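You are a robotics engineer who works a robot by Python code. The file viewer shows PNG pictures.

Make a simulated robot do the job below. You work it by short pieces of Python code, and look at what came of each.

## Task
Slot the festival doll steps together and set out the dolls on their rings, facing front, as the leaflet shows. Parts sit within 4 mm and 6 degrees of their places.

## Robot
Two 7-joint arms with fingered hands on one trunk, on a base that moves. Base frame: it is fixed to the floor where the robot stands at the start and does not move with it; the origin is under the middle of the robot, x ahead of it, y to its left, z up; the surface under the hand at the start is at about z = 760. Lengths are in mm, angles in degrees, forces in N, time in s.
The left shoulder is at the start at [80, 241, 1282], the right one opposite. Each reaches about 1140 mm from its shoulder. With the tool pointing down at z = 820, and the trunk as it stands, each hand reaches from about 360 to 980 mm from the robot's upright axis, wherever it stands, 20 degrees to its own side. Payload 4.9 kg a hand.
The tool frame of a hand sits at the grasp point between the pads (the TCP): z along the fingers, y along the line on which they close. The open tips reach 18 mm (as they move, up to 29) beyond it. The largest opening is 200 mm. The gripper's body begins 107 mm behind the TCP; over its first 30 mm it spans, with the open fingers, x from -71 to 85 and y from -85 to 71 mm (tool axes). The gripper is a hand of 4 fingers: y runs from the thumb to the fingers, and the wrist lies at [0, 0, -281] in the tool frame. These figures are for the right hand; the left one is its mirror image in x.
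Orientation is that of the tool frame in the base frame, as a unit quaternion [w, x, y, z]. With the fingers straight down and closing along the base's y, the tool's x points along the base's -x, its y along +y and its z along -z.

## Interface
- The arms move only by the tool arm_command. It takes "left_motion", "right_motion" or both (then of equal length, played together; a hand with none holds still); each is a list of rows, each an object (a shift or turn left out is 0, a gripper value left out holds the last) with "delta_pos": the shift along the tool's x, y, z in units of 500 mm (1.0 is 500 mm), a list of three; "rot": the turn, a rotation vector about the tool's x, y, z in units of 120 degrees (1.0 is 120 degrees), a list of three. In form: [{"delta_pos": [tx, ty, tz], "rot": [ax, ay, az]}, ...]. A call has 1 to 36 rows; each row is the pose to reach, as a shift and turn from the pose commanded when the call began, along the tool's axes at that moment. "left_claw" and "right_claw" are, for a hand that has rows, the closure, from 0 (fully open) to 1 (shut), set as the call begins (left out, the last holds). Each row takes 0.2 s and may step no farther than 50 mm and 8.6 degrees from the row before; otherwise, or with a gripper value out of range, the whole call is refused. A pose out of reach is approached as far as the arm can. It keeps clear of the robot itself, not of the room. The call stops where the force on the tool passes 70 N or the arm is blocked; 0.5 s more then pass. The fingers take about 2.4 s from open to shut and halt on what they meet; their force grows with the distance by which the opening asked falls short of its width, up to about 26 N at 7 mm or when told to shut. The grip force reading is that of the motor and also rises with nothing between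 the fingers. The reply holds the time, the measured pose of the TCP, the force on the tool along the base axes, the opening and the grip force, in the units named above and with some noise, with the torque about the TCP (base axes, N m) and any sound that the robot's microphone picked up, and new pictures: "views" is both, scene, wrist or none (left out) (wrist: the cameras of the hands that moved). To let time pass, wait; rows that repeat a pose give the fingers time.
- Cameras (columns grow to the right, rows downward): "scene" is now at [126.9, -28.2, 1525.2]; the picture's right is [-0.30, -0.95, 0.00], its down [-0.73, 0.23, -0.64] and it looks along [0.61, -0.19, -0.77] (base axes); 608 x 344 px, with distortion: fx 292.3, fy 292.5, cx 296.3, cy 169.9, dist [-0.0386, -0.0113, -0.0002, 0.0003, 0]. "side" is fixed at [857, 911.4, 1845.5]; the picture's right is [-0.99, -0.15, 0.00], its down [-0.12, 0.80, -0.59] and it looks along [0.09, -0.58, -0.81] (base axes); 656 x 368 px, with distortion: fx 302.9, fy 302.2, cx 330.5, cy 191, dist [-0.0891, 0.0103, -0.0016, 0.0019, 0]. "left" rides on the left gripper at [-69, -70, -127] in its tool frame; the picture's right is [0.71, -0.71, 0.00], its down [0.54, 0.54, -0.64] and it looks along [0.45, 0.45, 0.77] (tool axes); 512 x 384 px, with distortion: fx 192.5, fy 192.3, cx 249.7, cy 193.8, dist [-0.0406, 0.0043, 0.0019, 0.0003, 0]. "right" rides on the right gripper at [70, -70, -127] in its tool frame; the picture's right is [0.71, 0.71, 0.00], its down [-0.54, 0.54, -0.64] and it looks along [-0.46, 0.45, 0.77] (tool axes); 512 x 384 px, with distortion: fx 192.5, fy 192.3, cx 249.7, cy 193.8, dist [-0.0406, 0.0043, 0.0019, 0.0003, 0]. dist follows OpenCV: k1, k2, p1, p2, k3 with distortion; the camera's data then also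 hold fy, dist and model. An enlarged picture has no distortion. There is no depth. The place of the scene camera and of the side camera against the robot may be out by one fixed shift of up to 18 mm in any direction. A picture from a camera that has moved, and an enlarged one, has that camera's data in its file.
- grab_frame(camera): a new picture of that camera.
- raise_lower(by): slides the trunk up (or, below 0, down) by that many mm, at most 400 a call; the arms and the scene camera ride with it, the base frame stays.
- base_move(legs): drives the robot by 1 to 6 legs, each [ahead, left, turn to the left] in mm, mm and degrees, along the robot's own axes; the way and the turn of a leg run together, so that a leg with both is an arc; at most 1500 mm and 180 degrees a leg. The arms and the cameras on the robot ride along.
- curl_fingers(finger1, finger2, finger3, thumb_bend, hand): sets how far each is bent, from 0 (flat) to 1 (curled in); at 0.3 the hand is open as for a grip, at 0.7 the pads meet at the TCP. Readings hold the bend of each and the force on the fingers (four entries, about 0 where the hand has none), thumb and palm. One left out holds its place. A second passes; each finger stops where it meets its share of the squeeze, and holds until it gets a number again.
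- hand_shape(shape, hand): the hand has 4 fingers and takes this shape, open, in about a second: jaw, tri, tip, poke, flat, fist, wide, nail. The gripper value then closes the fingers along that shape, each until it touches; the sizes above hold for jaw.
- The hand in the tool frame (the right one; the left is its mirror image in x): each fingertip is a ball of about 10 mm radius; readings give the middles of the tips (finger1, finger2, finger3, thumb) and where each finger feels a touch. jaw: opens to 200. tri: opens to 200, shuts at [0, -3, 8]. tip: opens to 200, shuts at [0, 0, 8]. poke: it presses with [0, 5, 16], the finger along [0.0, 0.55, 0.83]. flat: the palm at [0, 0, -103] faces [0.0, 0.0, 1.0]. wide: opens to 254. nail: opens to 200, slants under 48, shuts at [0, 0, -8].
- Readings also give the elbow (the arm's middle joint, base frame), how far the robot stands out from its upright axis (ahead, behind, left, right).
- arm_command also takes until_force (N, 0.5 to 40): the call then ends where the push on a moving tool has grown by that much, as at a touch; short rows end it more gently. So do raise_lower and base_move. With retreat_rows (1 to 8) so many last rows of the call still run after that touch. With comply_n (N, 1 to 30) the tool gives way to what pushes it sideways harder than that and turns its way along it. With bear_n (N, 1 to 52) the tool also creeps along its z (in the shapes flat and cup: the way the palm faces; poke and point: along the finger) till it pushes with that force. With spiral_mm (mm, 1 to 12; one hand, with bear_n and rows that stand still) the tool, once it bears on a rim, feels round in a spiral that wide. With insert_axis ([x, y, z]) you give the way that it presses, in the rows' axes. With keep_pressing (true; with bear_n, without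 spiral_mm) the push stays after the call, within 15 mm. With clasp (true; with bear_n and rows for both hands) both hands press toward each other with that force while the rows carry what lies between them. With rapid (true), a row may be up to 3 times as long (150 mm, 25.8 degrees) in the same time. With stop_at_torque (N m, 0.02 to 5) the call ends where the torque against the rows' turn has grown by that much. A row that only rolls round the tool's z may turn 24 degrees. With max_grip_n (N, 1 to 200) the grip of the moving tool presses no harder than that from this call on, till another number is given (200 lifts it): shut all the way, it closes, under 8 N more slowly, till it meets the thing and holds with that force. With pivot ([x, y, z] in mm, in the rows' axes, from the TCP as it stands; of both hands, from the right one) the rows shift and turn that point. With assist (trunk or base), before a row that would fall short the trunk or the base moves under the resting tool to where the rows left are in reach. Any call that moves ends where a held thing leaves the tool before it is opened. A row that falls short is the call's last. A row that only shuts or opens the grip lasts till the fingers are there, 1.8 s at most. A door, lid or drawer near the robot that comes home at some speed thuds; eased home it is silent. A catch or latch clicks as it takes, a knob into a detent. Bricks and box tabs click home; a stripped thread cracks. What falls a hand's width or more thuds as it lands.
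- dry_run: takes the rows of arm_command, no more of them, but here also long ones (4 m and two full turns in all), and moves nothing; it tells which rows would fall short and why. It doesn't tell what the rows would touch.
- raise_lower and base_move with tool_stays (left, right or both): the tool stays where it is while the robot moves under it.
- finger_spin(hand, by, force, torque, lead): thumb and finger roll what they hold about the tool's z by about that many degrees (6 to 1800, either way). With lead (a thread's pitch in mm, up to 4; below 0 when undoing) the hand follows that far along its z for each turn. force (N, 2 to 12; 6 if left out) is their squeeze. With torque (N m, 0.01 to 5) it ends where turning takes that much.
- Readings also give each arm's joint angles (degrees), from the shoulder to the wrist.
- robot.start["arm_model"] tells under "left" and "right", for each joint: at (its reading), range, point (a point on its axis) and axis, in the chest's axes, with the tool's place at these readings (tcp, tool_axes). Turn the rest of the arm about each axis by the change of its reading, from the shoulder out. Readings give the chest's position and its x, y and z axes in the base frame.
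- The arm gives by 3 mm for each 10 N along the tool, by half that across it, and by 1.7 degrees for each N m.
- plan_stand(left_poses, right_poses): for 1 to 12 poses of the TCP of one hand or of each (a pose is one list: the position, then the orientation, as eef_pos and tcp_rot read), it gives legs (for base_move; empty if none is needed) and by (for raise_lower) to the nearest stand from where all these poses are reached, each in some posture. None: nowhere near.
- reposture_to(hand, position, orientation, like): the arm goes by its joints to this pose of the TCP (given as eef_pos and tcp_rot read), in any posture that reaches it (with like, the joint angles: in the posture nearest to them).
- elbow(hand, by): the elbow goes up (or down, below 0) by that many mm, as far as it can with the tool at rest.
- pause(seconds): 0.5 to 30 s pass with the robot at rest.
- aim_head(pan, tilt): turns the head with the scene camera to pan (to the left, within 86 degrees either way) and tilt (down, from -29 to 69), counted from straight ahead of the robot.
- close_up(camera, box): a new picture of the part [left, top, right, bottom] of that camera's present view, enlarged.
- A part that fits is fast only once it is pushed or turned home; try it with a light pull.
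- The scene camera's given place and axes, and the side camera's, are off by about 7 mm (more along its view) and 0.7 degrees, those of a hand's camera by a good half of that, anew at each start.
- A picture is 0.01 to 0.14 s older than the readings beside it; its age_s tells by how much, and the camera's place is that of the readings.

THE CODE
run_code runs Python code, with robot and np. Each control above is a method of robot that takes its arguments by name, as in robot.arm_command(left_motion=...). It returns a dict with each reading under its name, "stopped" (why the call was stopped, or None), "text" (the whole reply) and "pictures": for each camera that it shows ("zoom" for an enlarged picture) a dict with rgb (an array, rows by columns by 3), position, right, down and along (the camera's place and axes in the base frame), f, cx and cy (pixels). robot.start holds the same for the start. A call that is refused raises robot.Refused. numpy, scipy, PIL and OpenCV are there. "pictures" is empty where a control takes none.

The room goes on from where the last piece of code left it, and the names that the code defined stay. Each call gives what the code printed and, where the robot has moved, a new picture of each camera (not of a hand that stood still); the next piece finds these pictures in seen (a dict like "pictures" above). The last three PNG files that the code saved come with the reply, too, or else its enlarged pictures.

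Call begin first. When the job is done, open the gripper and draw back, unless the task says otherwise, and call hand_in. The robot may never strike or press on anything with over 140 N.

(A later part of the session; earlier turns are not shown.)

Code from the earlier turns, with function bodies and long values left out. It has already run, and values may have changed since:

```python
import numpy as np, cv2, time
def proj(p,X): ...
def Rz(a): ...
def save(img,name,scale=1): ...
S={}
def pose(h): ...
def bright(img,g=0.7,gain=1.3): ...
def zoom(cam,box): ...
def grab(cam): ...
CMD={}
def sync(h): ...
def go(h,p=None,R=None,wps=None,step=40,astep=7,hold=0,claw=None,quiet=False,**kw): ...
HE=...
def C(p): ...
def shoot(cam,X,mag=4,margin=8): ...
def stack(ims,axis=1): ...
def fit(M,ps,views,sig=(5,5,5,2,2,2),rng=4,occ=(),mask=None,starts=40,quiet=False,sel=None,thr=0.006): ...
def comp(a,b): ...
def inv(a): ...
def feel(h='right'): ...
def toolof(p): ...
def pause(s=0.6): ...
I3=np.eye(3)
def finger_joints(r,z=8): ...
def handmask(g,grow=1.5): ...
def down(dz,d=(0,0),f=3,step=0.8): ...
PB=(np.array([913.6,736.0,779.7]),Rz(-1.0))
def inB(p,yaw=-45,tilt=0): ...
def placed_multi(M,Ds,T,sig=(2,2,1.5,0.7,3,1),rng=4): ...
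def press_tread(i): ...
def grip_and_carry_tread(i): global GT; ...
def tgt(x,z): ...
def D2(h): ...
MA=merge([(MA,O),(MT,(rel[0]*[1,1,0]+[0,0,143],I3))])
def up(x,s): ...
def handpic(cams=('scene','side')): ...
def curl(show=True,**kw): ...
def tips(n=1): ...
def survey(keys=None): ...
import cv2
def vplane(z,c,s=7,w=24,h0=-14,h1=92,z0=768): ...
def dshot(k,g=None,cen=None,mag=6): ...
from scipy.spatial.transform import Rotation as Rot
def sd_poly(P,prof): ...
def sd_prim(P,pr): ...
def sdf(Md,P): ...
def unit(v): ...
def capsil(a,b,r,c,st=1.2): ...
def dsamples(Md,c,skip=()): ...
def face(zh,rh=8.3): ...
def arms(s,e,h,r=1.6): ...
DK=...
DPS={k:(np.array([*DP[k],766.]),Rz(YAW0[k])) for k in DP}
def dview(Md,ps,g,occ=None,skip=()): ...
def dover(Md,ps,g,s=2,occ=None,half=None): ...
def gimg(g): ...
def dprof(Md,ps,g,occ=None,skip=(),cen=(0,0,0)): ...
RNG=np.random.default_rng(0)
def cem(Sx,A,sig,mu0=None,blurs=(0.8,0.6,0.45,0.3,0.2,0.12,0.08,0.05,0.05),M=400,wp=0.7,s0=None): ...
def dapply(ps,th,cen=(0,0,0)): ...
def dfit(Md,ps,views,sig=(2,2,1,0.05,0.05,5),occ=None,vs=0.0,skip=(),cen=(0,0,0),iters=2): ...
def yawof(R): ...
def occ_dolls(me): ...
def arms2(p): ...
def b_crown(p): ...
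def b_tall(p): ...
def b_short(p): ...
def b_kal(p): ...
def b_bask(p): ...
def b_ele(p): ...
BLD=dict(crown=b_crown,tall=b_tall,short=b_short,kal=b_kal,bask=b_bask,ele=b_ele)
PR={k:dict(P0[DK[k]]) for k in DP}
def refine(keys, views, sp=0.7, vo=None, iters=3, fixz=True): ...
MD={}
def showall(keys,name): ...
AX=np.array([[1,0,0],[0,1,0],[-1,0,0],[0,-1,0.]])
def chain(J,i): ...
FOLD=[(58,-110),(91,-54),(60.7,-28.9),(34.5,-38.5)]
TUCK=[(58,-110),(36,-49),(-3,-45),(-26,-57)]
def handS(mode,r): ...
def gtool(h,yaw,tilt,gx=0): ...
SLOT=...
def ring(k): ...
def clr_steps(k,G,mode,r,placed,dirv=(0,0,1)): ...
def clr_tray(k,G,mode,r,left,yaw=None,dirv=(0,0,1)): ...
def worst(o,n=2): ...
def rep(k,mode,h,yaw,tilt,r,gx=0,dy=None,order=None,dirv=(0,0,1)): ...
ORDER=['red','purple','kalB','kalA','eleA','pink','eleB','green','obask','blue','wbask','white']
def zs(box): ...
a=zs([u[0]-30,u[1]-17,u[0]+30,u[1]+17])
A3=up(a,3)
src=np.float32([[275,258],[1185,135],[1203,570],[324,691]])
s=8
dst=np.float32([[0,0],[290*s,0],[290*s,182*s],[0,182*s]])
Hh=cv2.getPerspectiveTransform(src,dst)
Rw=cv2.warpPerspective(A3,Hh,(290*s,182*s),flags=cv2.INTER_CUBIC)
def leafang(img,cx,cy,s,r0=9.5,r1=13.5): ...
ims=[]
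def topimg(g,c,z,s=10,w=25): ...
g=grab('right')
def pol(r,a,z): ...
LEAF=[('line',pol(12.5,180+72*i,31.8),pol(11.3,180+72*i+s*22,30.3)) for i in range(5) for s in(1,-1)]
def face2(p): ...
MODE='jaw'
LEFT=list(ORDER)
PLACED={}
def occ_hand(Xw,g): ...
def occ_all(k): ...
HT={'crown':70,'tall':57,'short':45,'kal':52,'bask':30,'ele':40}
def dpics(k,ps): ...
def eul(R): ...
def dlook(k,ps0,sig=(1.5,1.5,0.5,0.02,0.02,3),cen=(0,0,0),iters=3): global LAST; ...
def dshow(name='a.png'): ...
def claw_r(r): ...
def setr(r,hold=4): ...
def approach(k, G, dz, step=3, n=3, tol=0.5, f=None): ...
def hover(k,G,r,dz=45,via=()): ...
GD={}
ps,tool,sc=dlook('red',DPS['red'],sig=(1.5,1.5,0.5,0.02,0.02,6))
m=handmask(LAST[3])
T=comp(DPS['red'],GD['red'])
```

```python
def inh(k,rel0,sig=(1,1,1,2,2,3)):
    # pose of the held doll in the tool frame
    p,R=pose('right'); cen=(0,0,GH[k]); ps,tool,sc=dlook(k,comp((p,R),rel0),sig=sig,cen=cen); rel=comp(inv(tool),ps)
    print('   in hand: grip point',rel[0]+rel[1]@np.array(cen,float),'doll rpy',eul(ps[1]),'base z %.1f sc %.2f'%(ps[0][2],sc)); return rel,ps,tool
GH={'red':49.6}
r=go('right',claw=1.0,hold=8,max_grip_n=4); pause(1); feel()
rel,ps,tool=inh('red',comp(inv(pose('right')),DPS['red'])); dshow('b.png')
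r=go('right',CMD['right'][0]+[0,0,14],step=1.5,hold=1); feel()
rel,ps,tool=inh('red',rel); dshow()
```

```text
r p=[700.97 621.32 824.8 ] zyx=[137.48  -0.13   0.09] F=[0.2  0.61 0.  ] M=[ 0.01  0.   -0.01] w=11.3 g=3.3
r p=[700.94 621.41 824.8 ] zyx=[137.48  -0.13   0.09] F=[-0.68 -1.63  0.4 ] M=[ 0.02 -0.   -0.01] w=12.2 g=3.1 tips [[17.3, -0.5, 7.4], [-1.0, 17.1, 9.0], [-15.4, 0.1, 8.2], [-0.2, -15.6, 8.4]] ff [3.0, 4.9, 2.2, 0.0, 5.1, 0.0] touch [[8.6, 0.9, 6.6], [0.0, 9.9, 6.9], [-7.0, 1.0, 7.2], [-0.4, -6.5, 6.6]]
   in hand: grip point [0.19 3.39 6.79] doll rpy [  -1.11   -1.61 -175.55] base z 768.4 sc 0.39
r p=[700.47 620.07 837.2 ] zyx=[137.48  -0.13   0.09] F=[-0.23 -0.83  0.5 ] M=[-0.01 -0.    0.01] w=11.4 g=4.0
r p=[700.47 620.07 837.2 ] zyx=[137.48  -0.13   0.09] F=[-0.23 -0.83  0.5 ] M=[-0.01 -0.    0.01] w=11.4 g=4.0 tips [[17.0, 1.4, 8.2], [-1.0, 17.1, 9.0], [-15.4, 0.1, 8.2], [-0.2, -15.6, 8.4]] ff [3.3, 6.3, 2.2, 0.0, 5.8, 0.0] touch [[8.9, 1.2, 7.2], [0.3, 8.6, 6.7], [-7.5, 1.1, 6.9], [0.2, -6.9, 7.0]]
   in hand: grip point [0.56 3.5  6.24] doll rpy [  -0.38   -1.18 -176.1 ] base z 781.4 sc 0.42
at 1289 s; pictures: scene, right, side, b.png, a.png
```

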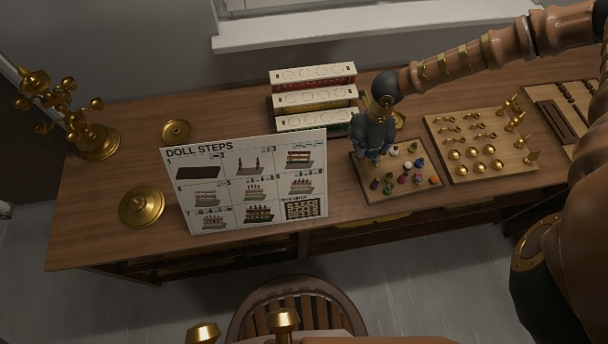

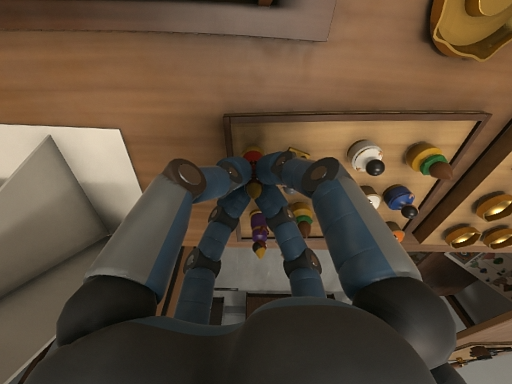

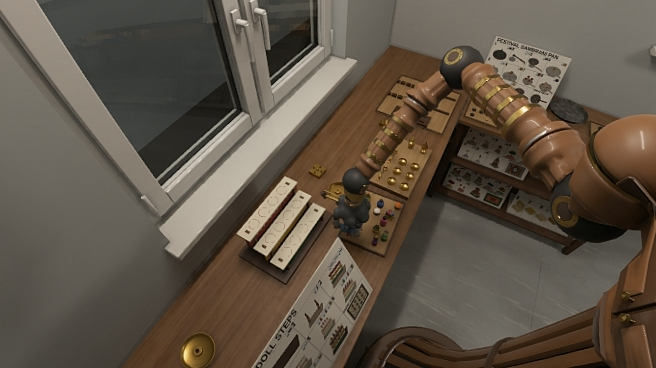

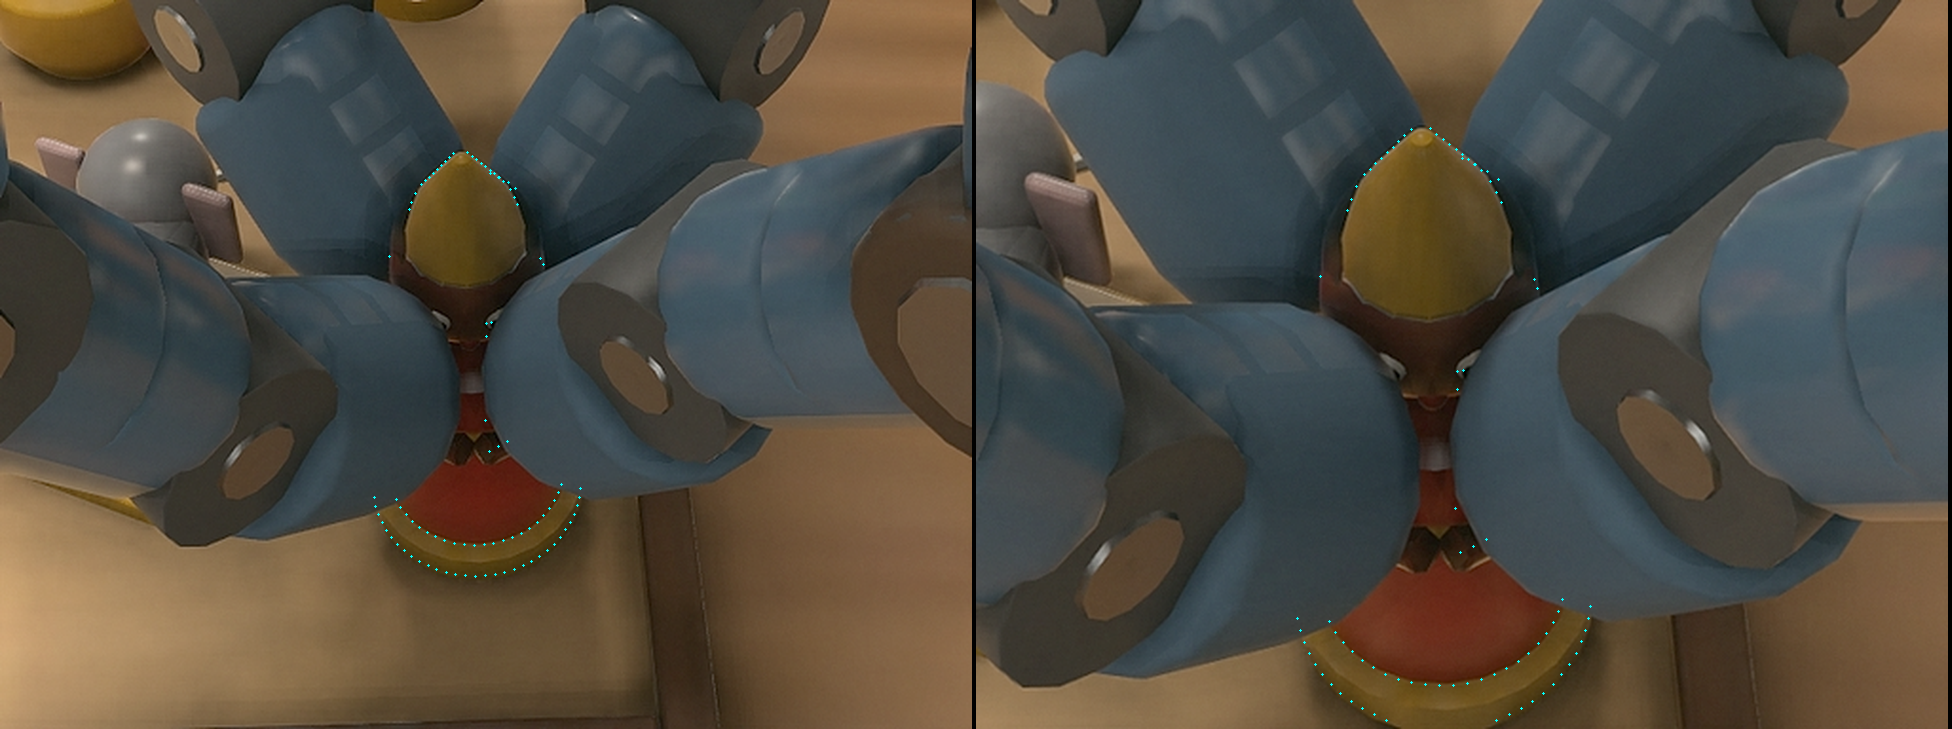

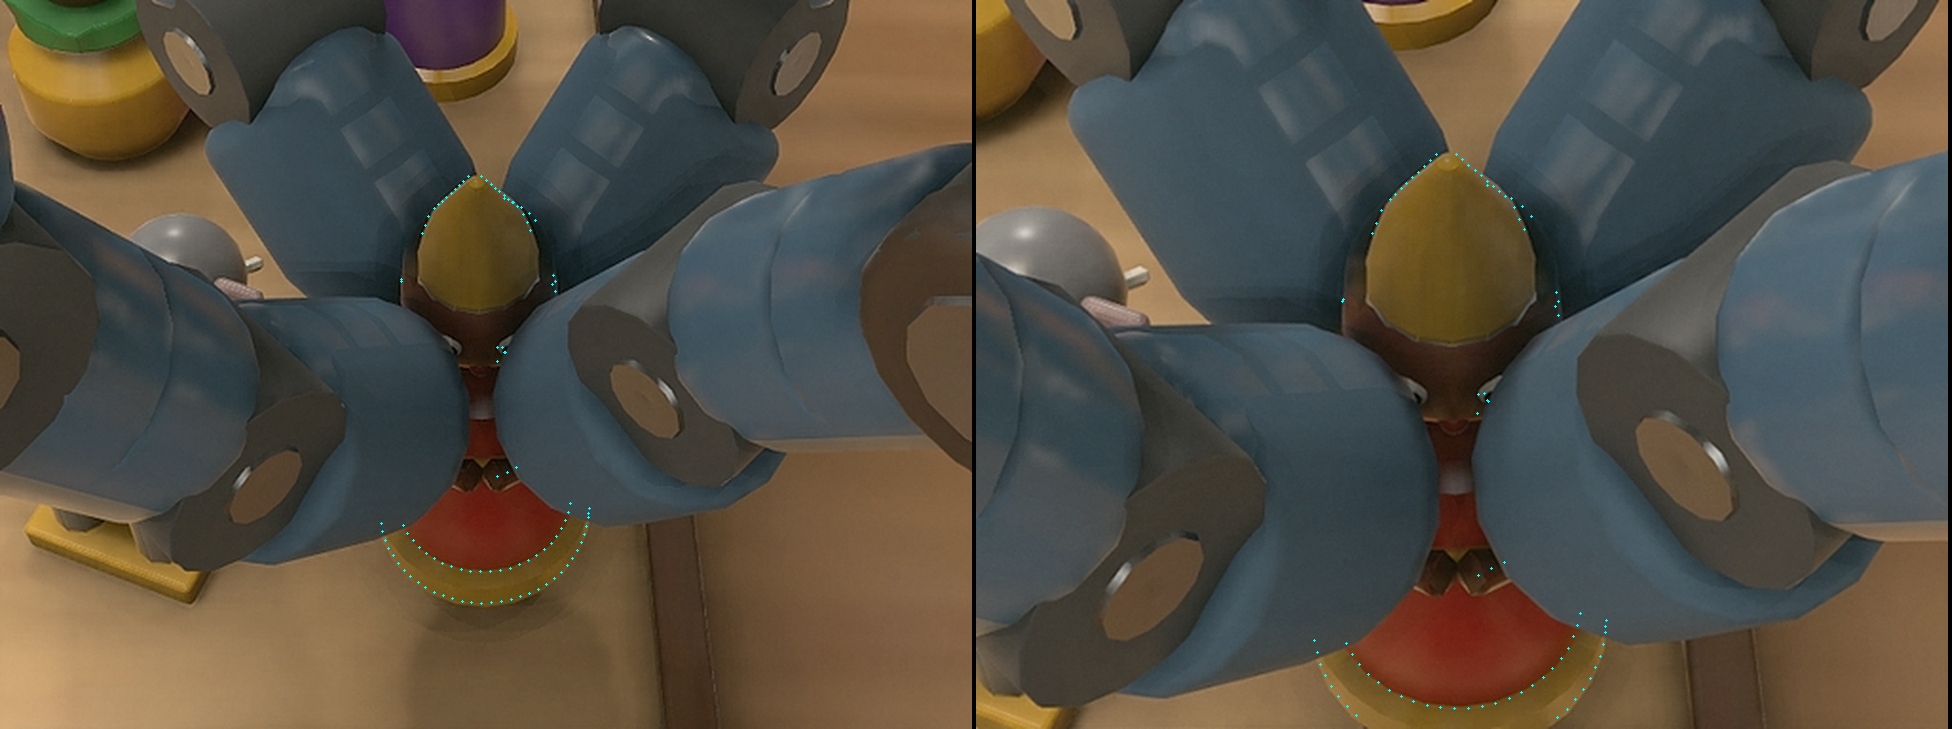

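```python
def mymask(g,extra=()):
    m=np.zeros((384,512),np.uint8); T=np.array(S['right_fingertips'],float); p,R=g['tool']
    for i in range(4):
        P,Rr=chain(FOLD if i==0 else TUCK,i) if (MODE=='pinch' and i in(0,2)) else chain(finger_joints(max(10,T[i]@AX[i])),i)
        for q,r in zip(P,Rr):
            sp=unit(RNG.normal(size=(40,3)))*(r+2)+q; X=sp@R.T+p; X=X[(X-g['position'])@g['along']>15]
            if len(X)>5: cv2.fillConvexPoly(m,cv2.convexHull(np.clip(proj(g,X),-500,1000).astype(np.int32)),1)
    m[296:,30:490]=1
    for k,ps in extra:
        H=HT[DK[k]]+2; r=23 if DK[k]=='ele' else 16.5; X=np.array([pol(rr,a,z) for a in range(0,360,30) for rr,z in((r,0),(r,H*0.55),(r*0.65,H))])@ps[1].T+ps[0]
        if ((X-g['position'])@g['along']).min()>20: cv2.fillConvexPoly(m,cv2.convexHull(np.clip(proj(g,X),-500,1000).astype(np.int32)),1)
    return {'right':m>0}
SP=np.array([[x,y,z] for x,z in((-92,53),(-63,53),(-33,53),(-30,98),(0,98),(29,98),(32,143),(61,143),(91,143),(-110,0)) for y in np.linspace(-150,150,9)],float)
TPL=PB
def slook(extra=(),mag=2.5):
    global TPL
    V=shoot('right',SP@PB[1].T+PB[0],mag)
    ex=list(extra)+[(q,comp(PB,r_)) for q,r_ in PLACED.items()]
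    tp,info=fit(MA,PB,[V],sig=(2,2,1,0.15,0.15,0.3),rng=4,mask=mymask(V[0],ex),quiet=True,starts=20)
    TPL=tp; return tp,info,V
def heldlook(k,rel,sig=(0.6,0.6,0.6,1,1,2),zfix=False):
    tp,info,V=slook([(k,comp(pose('right'),rel))])
    rel,ps,tool=inh(k,rel,sig); d=comp(inv(tp),ps); e=d[0]-ring(k)
    if zfix:
        v=tp[1].T@unit(ps[0]+[0,0,20]-LAST[3]['position']); e=e-v*(e[2]/v[2])
    print('   vs ring',e,'rpy',eul(d[1]),'| steps',tp[0],'inl %.2f n %d'%(info['inl'],info.get('n',0))); return rel,ps,tp,e,eul(d[1])
def steer(k,ps,tp,h,step=3,gain=1.0,rot=True,**kw):
    want=comp(tp,(ring(k)+[0,0,h],I3)); dR=want[1]@ps[1].T if rot else I3
    if DK[k]=='bask' and rot:
        rv=Rot.from_matrix(dR).as_rotvec(); rv[2]=0; dR=Rot.from_rotvec(rv).as_matrix()
    tool=LAST[3]['tool']; new=want[0]+dR@(tool[0]-ps[0]); p,R=CMD['right']
    return go('right',p+gain*(new-tool[0]),dR@R,step=step,hold=2,quiet=True,**kw)
def carry(k,rel,h=45):
    p,R=CMD['right']; go('right',p+[0,0,40],R,step=5,quiet=True)
    T=comp(comp(PB,(ring(k)+[0,0,h],I3)),inv(rel)); zt=max(1075,T[0][2]+30)
    mid=np.array([min(p[0]+60,760),min(p[1],590),1040])
    go('right',[p[0],p[1],990],R,step=15,quiet=True)
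    # turn about the upright in stages, so that the turn goes the way the wrist allows
    y0=toolyaw(R); y1=toolyaw(T[1]); n=max(1,int(abs(y1-y0)/60)+1)
    wps=[(np.array([p[0],p[1],990])+(mid-[p[0],p[1],990])*(i+1)/n,Rz((y1-y0)*(i+1)/n)@R) for i in range(n)]
    go('right',wps=wps+[(np.array([T[0][0]-20,min(T[0][1],690),zt]),T[1]),(np.array([T[0][0]-10*(SLOT[k][0]<2),T[0][1],zt]),T[1])],step=18,astep=6,quiet=True)
    go('right',T[0],T[1],step=8,hold=3)
def toolyaw(R):
    y=np.degrees(np.arctan2(-R[0,1],R[1,1])); return y+360 if y<-200 else (y-360 if y>160 else y)
print(toolyaw(CMD['right'][1]))
carry('red',rel); feel()
rel,ps,tp,e,a=heldlook('red',rel); dshow()
```

```text
137.6148085081678
r p=[ 971.67  703.56 1024.1 ] zyx=[-47.26   0.97   0.35] F=[-0.23  0.34 -0.1 ] M=[ 0.   -0.01  0.01] w=11.6 g=4.4
r p=[ 971.67  703.56 1024.1 ] zyx=[-47.26   0.97   0.35] F=[-0.23  0.34 -0.1 ] M=[ 0.   -0.01  0.01] w=11.6 g=4.4 tips [[16.6, -0.2, 7.7], [-0.7, 16.9, 9.3], [-16.1, 0.3, 7.4], [-0.2, -15.6, 8.4]] ff [3.3, 6.2, 2.3, 0.1, 5.6, 0.1] touch [[8.8, 1.3, 8.1], [-0.7, 9.6, 7.0], [-7.6, 0.2, 6.4], [0.3, -6.6, 6.5]]
   in hand: grip point [0.55 3.55 6.  ] doll rpy [-1.61  1.38 -0.52] base z 968.5 sc 0.34
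   vs ring [-3.02 -1.27 45.24] rpy [-1.59  1.45  0.55] | steps [914.42 735.79 780.19] inl 0.92 n 2074
at 1307 s; pictures: scene, right, side, a.png
```

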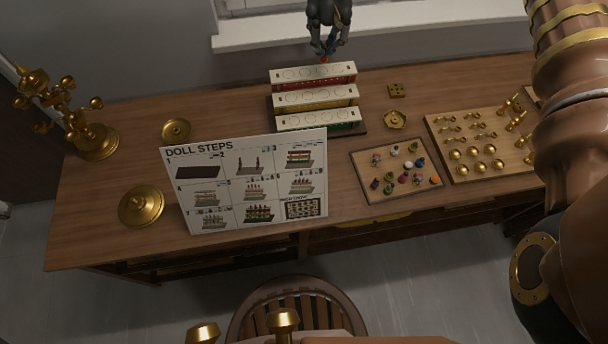

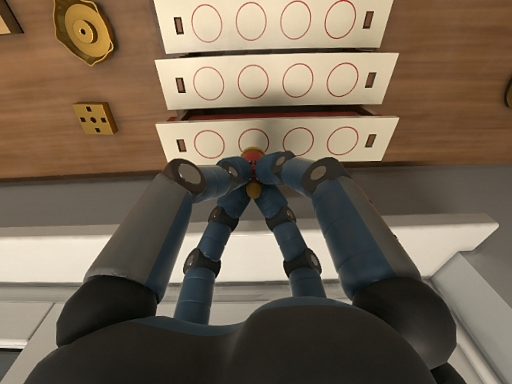

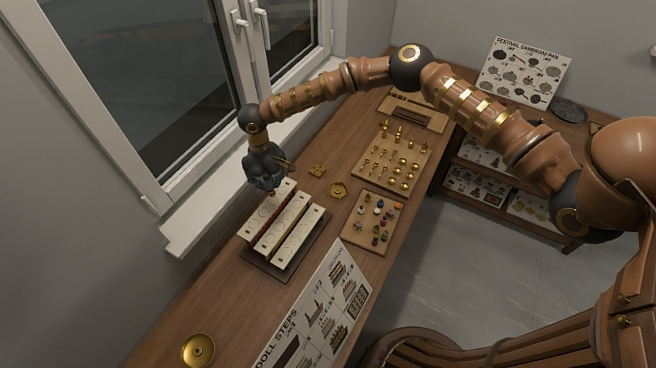

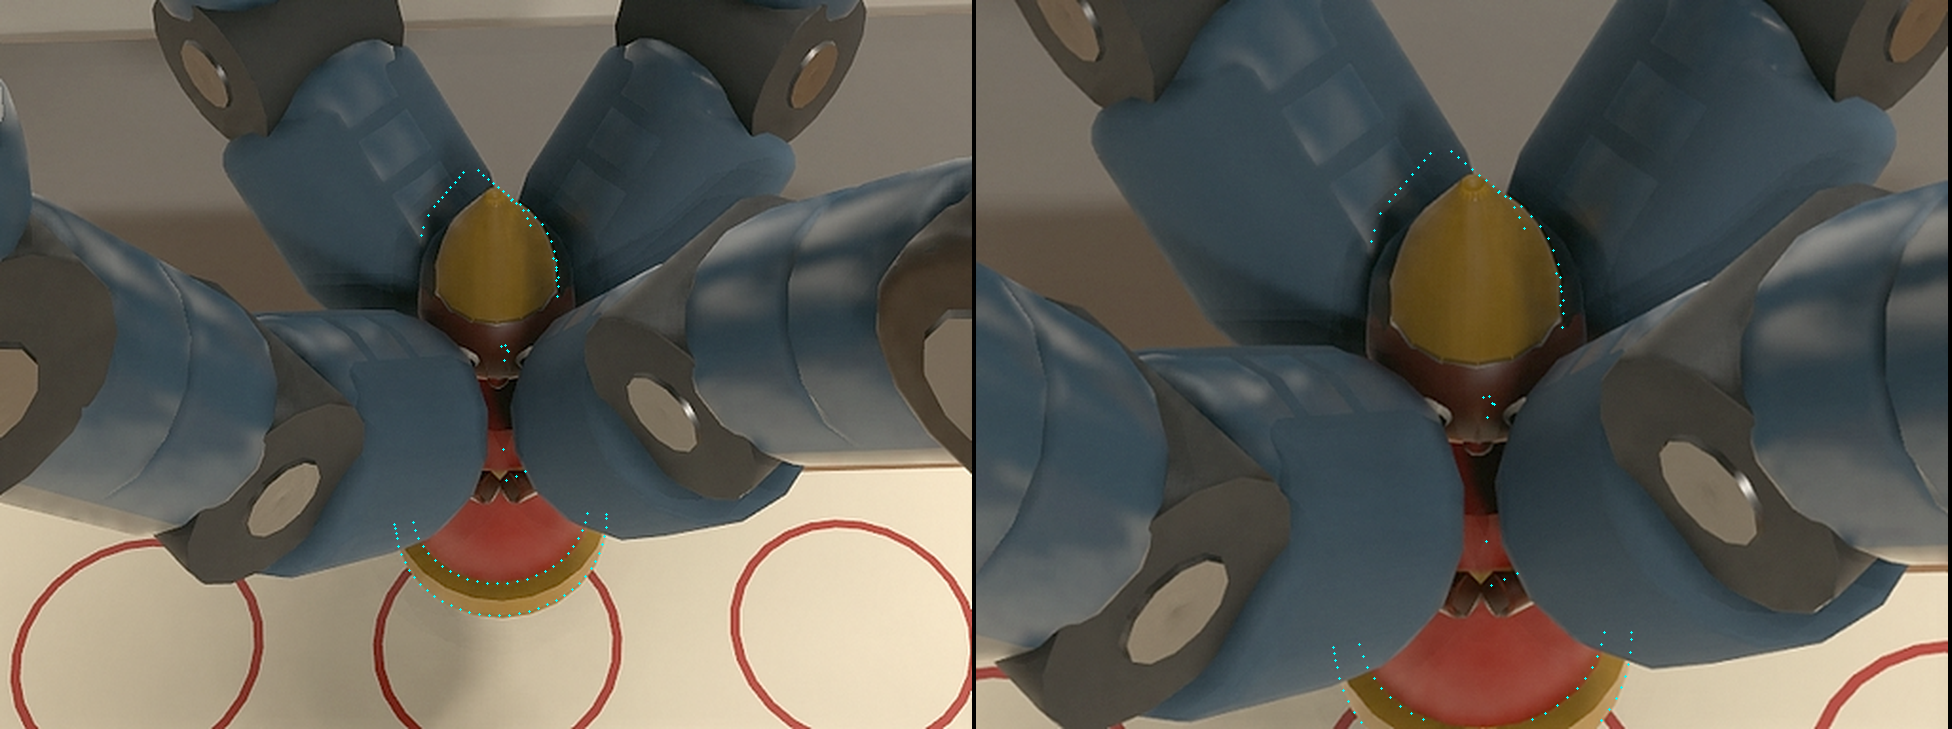

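```python
print(pose('right')[0], LAST[3]['tool'][0], [z['tool'][0] for z in LAST[2]])
print(eul(pose('right')[1]), eul(LAST[3]['tool'][1]), [eul(z['tool'][1]) for z in LAST[2]])
for i in range(3):
    g=grab('right'); z=zoom('right',[200,140,300,215]); print(g['tool'][0],z['tool'][0],pose('right')[0], g.get('corrected'))
    for q in (C(g),C(z)): print('    cam in tool',q['tool'][1].T@(q['position']-q['tool'][0]),q['tool'][1].T@q['along'],q['tool'][1].T@q['right'])
print(HE)
```

```text
[ 971.67  703.56 1024.1 ] [ 971.67  703.56 1024.1 ] [array([ 971.67,  703.56, 1024.1 ]), array([ 971.67,  703.56, 1024.1 ])]
[-179.52   -0.92  132.74] [-179.52   -0.92  132.74] [array([-179.52,   -0.92,  132.74]), array([-179.52,   -0.92,  132.74])]
[ 971.67  703.56 1024.1 ] [ 971.67  703.56 1024.1 ] [ 971.67  703.56 1024.1 ] None
    cam in tool [  70.71  -71.79 -125.55] [-0.46  0.45  0.77] [0.7  0.71 0.  ]
    cam in tool [  70.71  -71.79 -125.55] [-0.46  0.45  0.77] [0.7  0.71 0.  ]
[ 971.67  703.56 1024.1 ] [ 971.67  703.56 1024.1 ] [ 971.67  703.56 1024.1 ] None
    cam in tool [  70.71  -71.79 -125.55] [-0.46  0.45  0.77] [0.7  0.71 0.  ]
    cam in tool [  70.71  -71.79 -125.55] [-0.46  0.45  0.77] [0.7  0.71 0.  ]
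[ 971.67  703.56 1024.1 ] [ 971.67  703.56 1024.1 ] [ 971.67  703.56 1024.1 ] None
    cam in tool [  70.71  -71.79 -125.55] [-0.46  0.45  0.77] [0.7  0.71 0.  ]
    cam in tool [  70.71  -71.79 -125.55] [-0.46  0.45  0.77] [0.7  0.71 0.  ]
{'right': array([-0.38, -2.48, -0.8 ,  0.02, -0.5 ,  0.22])}
at 1307 s; pictures: 2041_zoom.png, 2043_zoom.png, 2045_zoom.png
```

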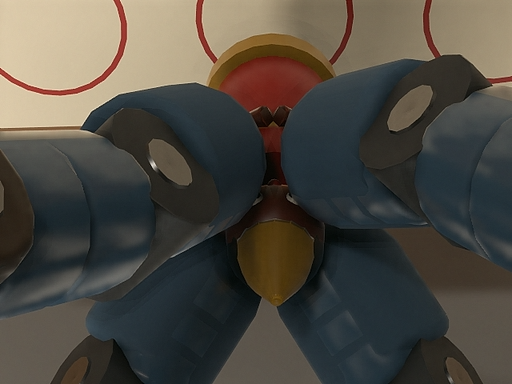

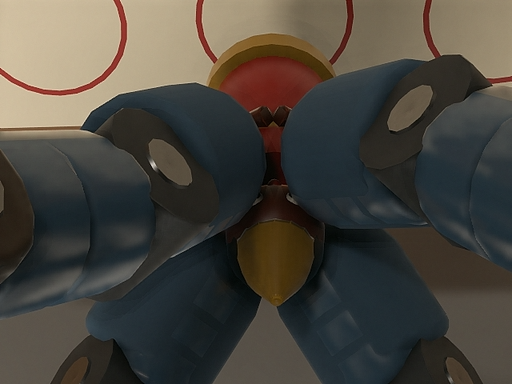

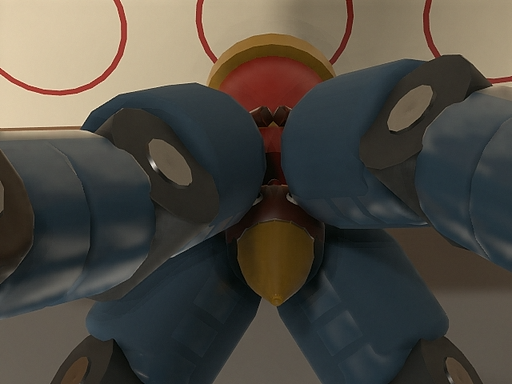

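```python
for q in (g,C(g),C(z)):
    t=toolof(q); print(t[0],eul(t[1]),t[1].T@(q['position']-t[0]))
_dpics=dpics
def dpics(k,ps):
    Z,g=_dpics(k,ps); t=toolof(g)
    for q in Z+[g]: q['tool']=t
    return Z,g
def tnow(): return toolof(C(grab('right')))
def inh(k,rel0,sig=(1,1,1,2,2,3)):
    cen=(0,0,GH[k]); ps,tool,sc=dlook(k,comp(tnow(),rel0),sig=sig,cen=cen); rel=comp(inv(tool),ps)
    print('   in hand: grip point',rel[0]+rel[1]@np.array(cen,float),'doll rpy',eul(ps[1]),'base z %.1f sc %.2f'%(ps[0][2],sc)); return rel,ps,tool
rel0=inv(GD['red'])
for i in range(2): rel,ps,tool=inh('red',(rel0[0]+[0,1.5,-1],rel0[1]),sig=(1.5,1.5,1.5,2,2,3))
dshow()
```

```text
[ 974.49  704.94 1024.7 ] [-179.74   -1.18  133.19] [  71.29  -71.82 -125.82]
[ 971.95  703.27 1023.71] [-179.54   -1.02  132.7 ] [  71.29  -71.82 -125.82]
[ 971.95  703.27 1023.71] [-179.54   -1.02  132.7 ] [  71.29  -71.82 -125.82]
   in hand: grip point [0.49 1.67 6.39] doll rpy [ 0.28 -0.6  -0.  ] base z 967.7 sc 0.40
   in hand: grip point [0.37 1.82 6.6 ] doll rpy [ 0.41 -0.5  -0.11] base z 967.5 sc 0.40
at 1307 s; pictures: a.png
```

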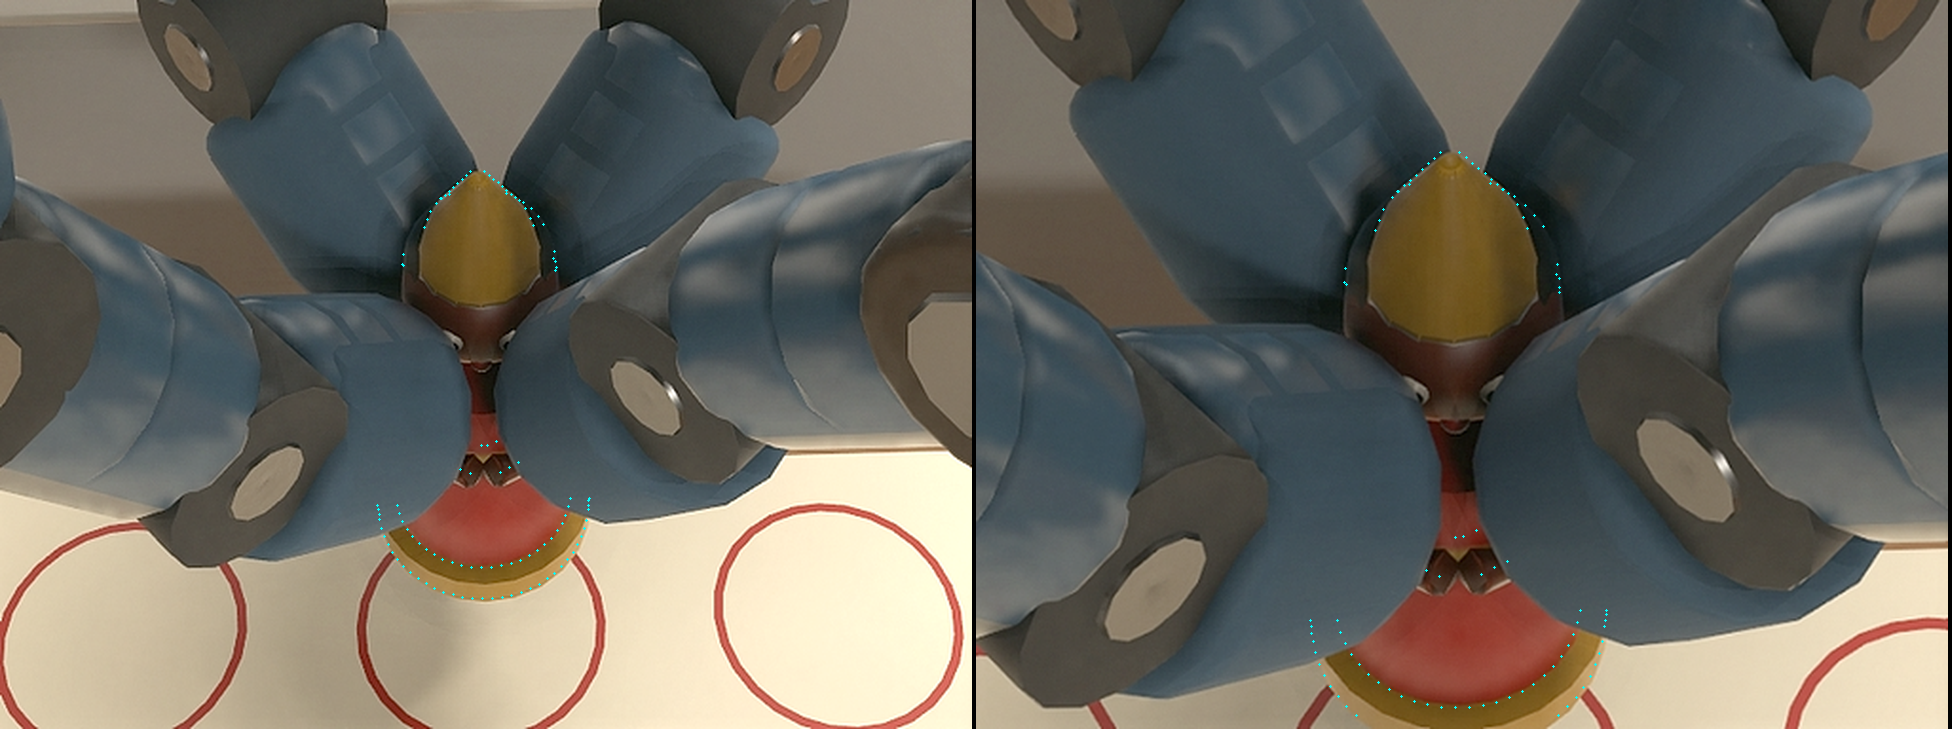

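```python
def heldlook(k,rel,sig=(0.7,0.7,0.7,1,1,1.5),zfix=False):
    tp,info,V=slook([(k,comp(tnow(),rel))])
    rel,ps,tool=inh(k,rel,sig); d=comp(inv(tp),ps); e=d[0]-ring(k)
    if zfix:
        v=tp[1].T@unit(ps[0]+[0,0,20]-LAST[3]['position']); print('   (raw',e,')'); e=e-v*(e[2]/v[2])
    print('   vs ring',e,'rpy',eul(d[1]),'| steps',tp[0],'inl %.2f n %d'%(info['inl'],info.get('n',0))); return rel,ps,tp,e,eul(d[1])
def setdown(k,rel):
    rel,ps,tp,e,a=heldlook(k,rel)
    steer(k,ps,tp,14,step=4); rel,ps,tp,e,a=heldlook(k,rel)
    steer(k,ps,tp,4.5,step=2,rot=np.abs(a).max()>1.2); rel,ps,tp,e,a=heldlook(k,rel)
    if np.abs(e[:2]).max()>1.5:
        steer(k,ps,tp,4,step=1,gain=0.7,rot=False); rel,ps,tp,e,a=heldlook(k,rel)
    r=down(e[2]+1.5,d=-0.6*e[:2],f=2.5,step=0.5)
    rel,ps,tp,e,a=heldlook(k,rel,zfix=True); feel(); return rel,e,a
rel,e,a=setdown('red',rel); dshow()
```

```text
in hand: grip point [0.46 1.71 6.48] doll rpy [ 0.3  -0.59 -0.21] base z 967.6 sc 0.41
   vs ring [-2.33 -1.21 44.37] rpy [ 0.31 -0.53  0.86] | steps [914.42 735.79 780.19] inl 0.91 n 2080
   in hand: grip point [0.42 1.59 6.47] doll rpy [-0.08 -0.14 -1.33] base z 936.9 sc 0.41
   vs ring [ 0.62 -1.61 13.4 ] rpy [-0.   -0.2  -0.33] | steps [912.62 734.97 780.54] inl 0.94 n 2004
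   in hand: grip point [0.37 1.58 6.23] doll rpy [ 0.49  0.21 -1.44] base z 928.4 sc 0.43
   vs ring [-1.14  1.71  5.24] rpy [ 0.57  0.3  -0.44] | steps [915.21 735.13 780.05] inl 0.94 n 1947
   in hand: grip point [0.39 1.56 6.19] doll rpy [ 0.44  0.28 -1.52] base z 928.0 sc 0.43
   vs ring [-0.2   0.76  4.42] rpy [ 0.57  0.29 -0.54] | steps [913.82 735.17 780.55] inl 0.95 n 1938
r p=[976.74 705.41 979.4 ] zyx=[-48.15   1.67   0.42] F=[-0.65 -0.56  0.2 ] M=[-0.03  0.02  0.05] w=11.5 g=4.1
   in hand: grip point [0.46 1.46 6.16] doll rpy [ 0.18 -0.05 -1.52] base z 922.6 sc 0.41
   (raw [ 0.86 -0.38 -0.99] )
   vs ring [ 0.26 -0.37  0.  ] rpy [ 0.27  0.02 -0.57] | steps [915.29 735.83 780.48] inl 0.94 n 1928
r p=[976.74 705.41 979.4 ] zyx=[-48.15   1.67   0.42] F=[-0.65 -0.56  0.2 ] M=[-0.03  0.02  0.05] w=11.5 g=4.1 tips [[16.6, -0.2, 7.7], [-0.7, 16.9, 9.3], [-15.2, 0.0, 8.1], [-0.2, -15.6, 8.4]] ff [4.1, 5.9, 2.6, 0.0, 5.8, 0.0] touch [[8.5, 0.7, 7.3], [-0.4, 9.1, 6.9], [-8.0, 0.1, 7.1], [0.9, -7.2, 7.2]]
at 1316 s; pictures: scene, right, side, a.png
```

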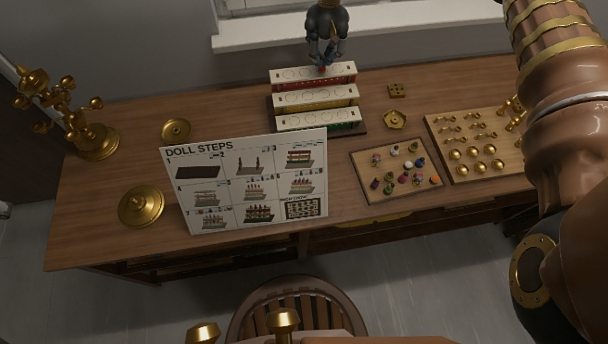

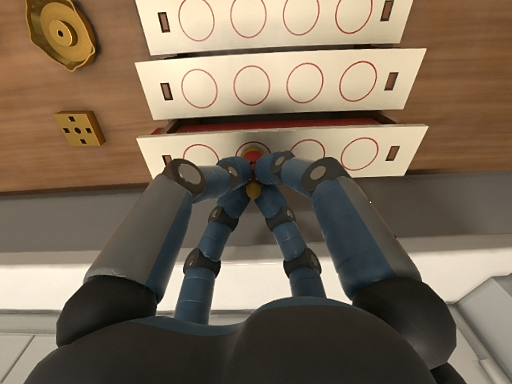

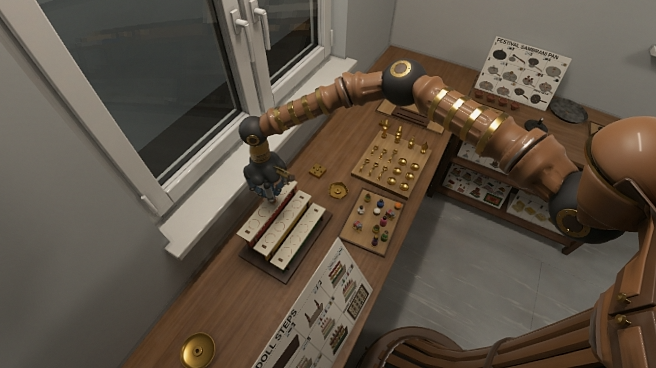

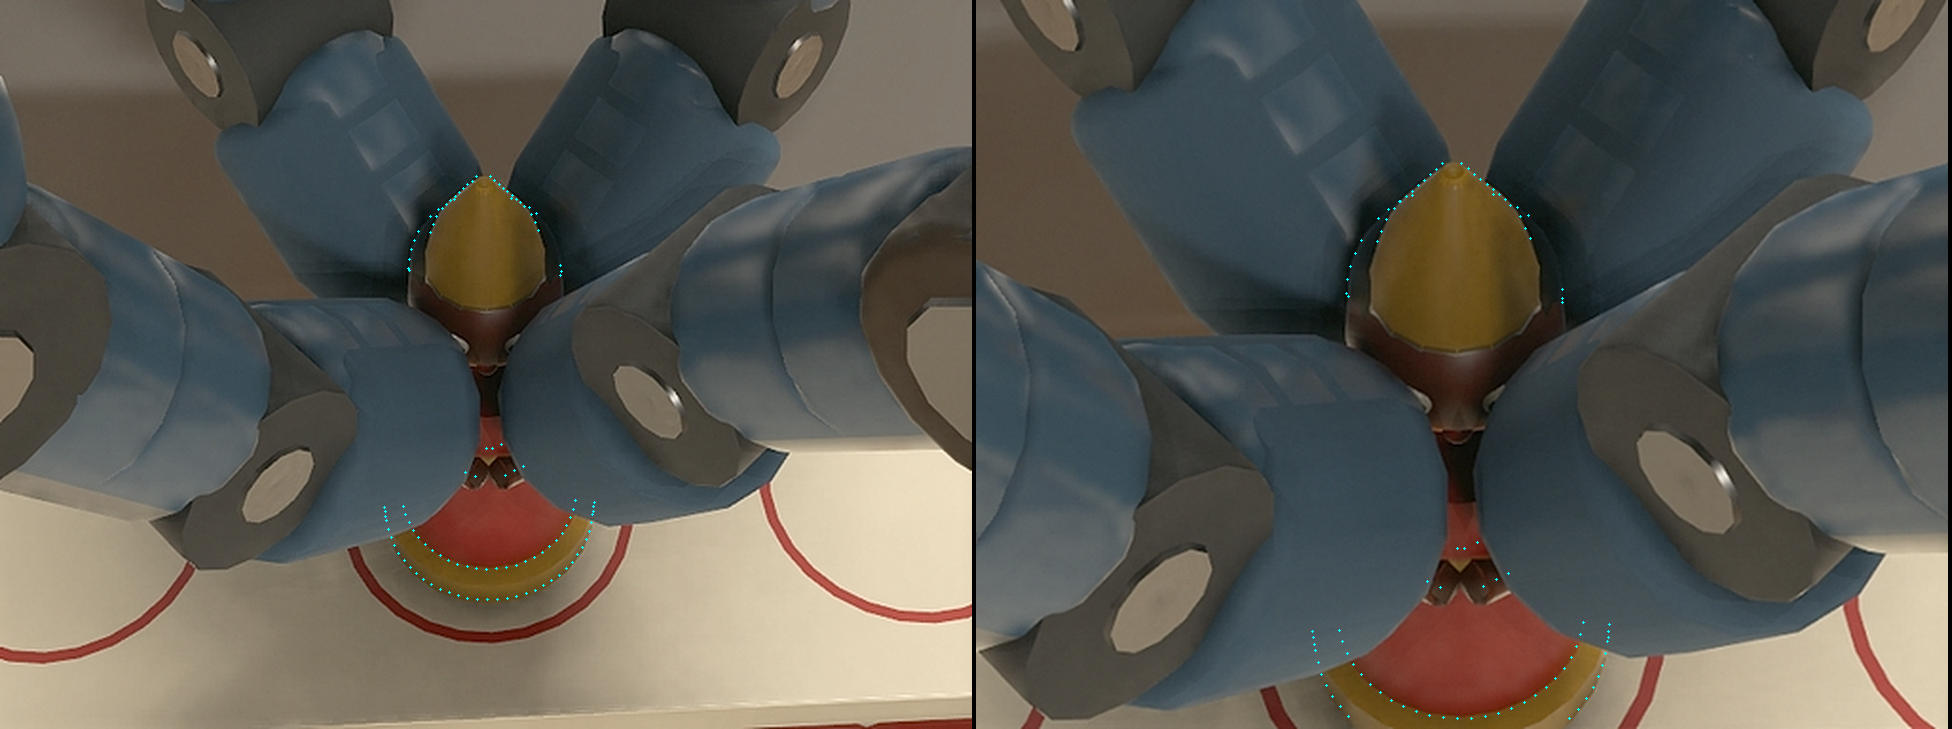

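```python
def touchdown(k,n=4):
    for i in range(n):
        r=down(1.0,f=2.5,step=0.4); pause(1.0); F=S['right_mean force'] if 'right_mean force' in S else S['right_force']
        print('   mean F',F)
        if r['stopped'] or F[2]>0.8: return True
    return False
touchdown('red')
rel,ps,tp,e,a=heldlook('red',rel,zfix=True)
```

```text
STOPPED: stopped in row 3 (right hand): the force on the tool changed by as much as was asked; the commanded pose now lies on the row's line, as far along as the tool got
r p=[975.49 705.06 978.2 ] zyx=[-48.15   1.67   0.42] F=[-0.34 -1.4  -0.1 ] M=[ 0.01 -0.04  0.02] w=11.5 g=3.9
   mean F [0.07, -0.06, 0.38]
   in hand: grip point [0.42 1.59 6.01] doll rpy [-0.14 -0.18 -1.66] base z 920.2 sc 0.42
   (raw [ 0.34 -0.63 -1.06] )
   vs ring [-0.29 -0.62  0.  ] rpy [-0.1  -0.12 -0.7 ] | steps [914.51 735.82 778.13] inl 0.94 n 1938
at 1319 s; pictures: scene, side, 2119_zoom.png, 2122_zoom.png, 2123_zoom.png
```

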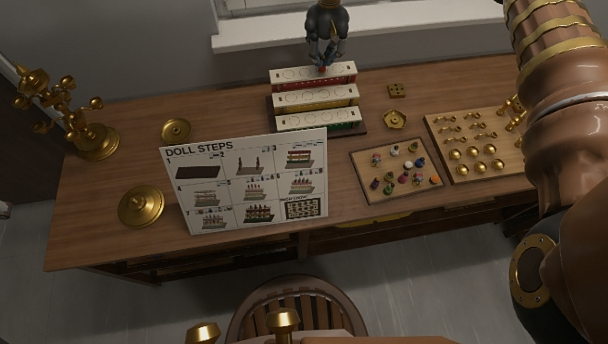

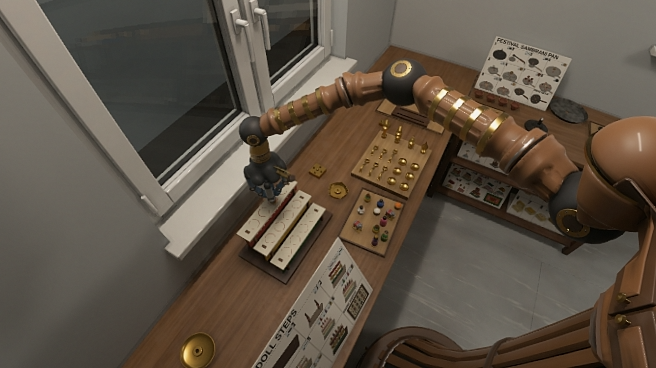

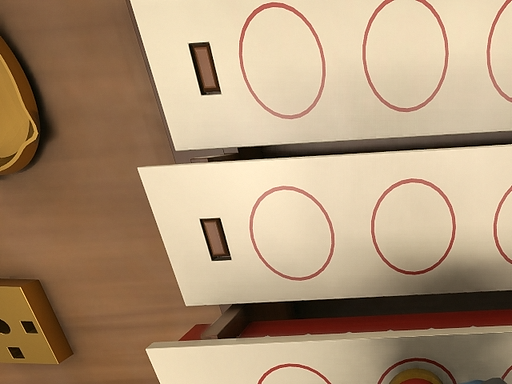

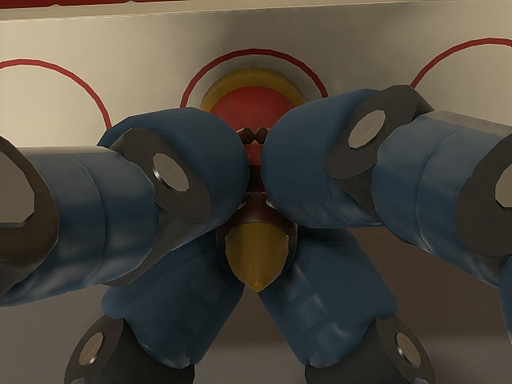

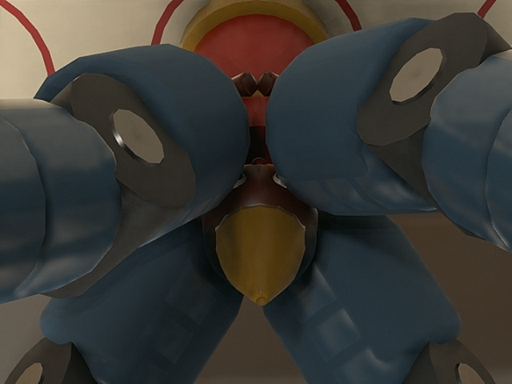

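```python
def placedlook(k,r0=None,sig=(1.2,1.2,0.2,0.02,0.02,3),quiet=False):
    r0=r0 or PLACED.get(k) or (ring(k),I3)
    tp,info,V=slook([(k,comp(PB,r0))]); ps,tool,sc=dlook(k,comp(tp,(np.r_[r0[0][:2],ring(k)[2]],Rz(yawof(r0[1])))),sig=sig)
    d=comp(inv(tp),ps); e=d[0]-ring(k); v=tp[1].T@unit(ps[0]+[0,0,20]-LAST[3]['position']); e0=e[2]; e=e-v*(e[2]/v[2])
    PLACED[k]=(ring(k)+e,Rz(yawof(d[1]))); DPS[k]=comp(PB,PLACED[k])
    print('PLACED',k,'off ring',e[:2],'(dz %.1f)'%e0,'yaw %.1f'%yawof(d[1]),'sc %.2f inl %.2f'%(sc,info['inl'])); return e,yawof(d[1])
def release(k,r=25,dirv=(0,0,1)):
    setr(r,hold=5); pause(0.5); feel()
    if k in LEFT: LEFT.remove(k)
    placedlook(k); dshow('b.png')
    p,R=CMD['right']; d=np.array(dirv,float); go('right',p+d*25,R,step=2,quiet=True); go('right',p+d*25+[0,0,25],R,step=5,hold=2,quiet=True)
    placedlook(k); dshow()
release('red')
```

```text
r p=[975.24 703.69 978.1 ] zyx=[-48.15   1.67   0.42] F=[ 0.05  0.44 -0.7 ] M=[0.   0.02 0.06] w=28.1 g=0.1 tips [[24.7, -0.3, 8.1], [0.7, 25.4, 9.2], [-24.5, 0.0, 9.3], [0.0, -24.3, 9.7]] ff [0.0, 0.0, 0.2, 0.1, 0.0, 0.1] touch None
PLACED red off ring [-0.72 -0.49] (dz -0.2) yaw -1.0 sc 0.44 inl 0.93
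PLACED red off ring [-0.55 -0.54] (dz -0.0) yaw -1.3 sc 0.53 inl 0.93
at 1327 s; pictures: scene, right, side, b.png, a.png
```

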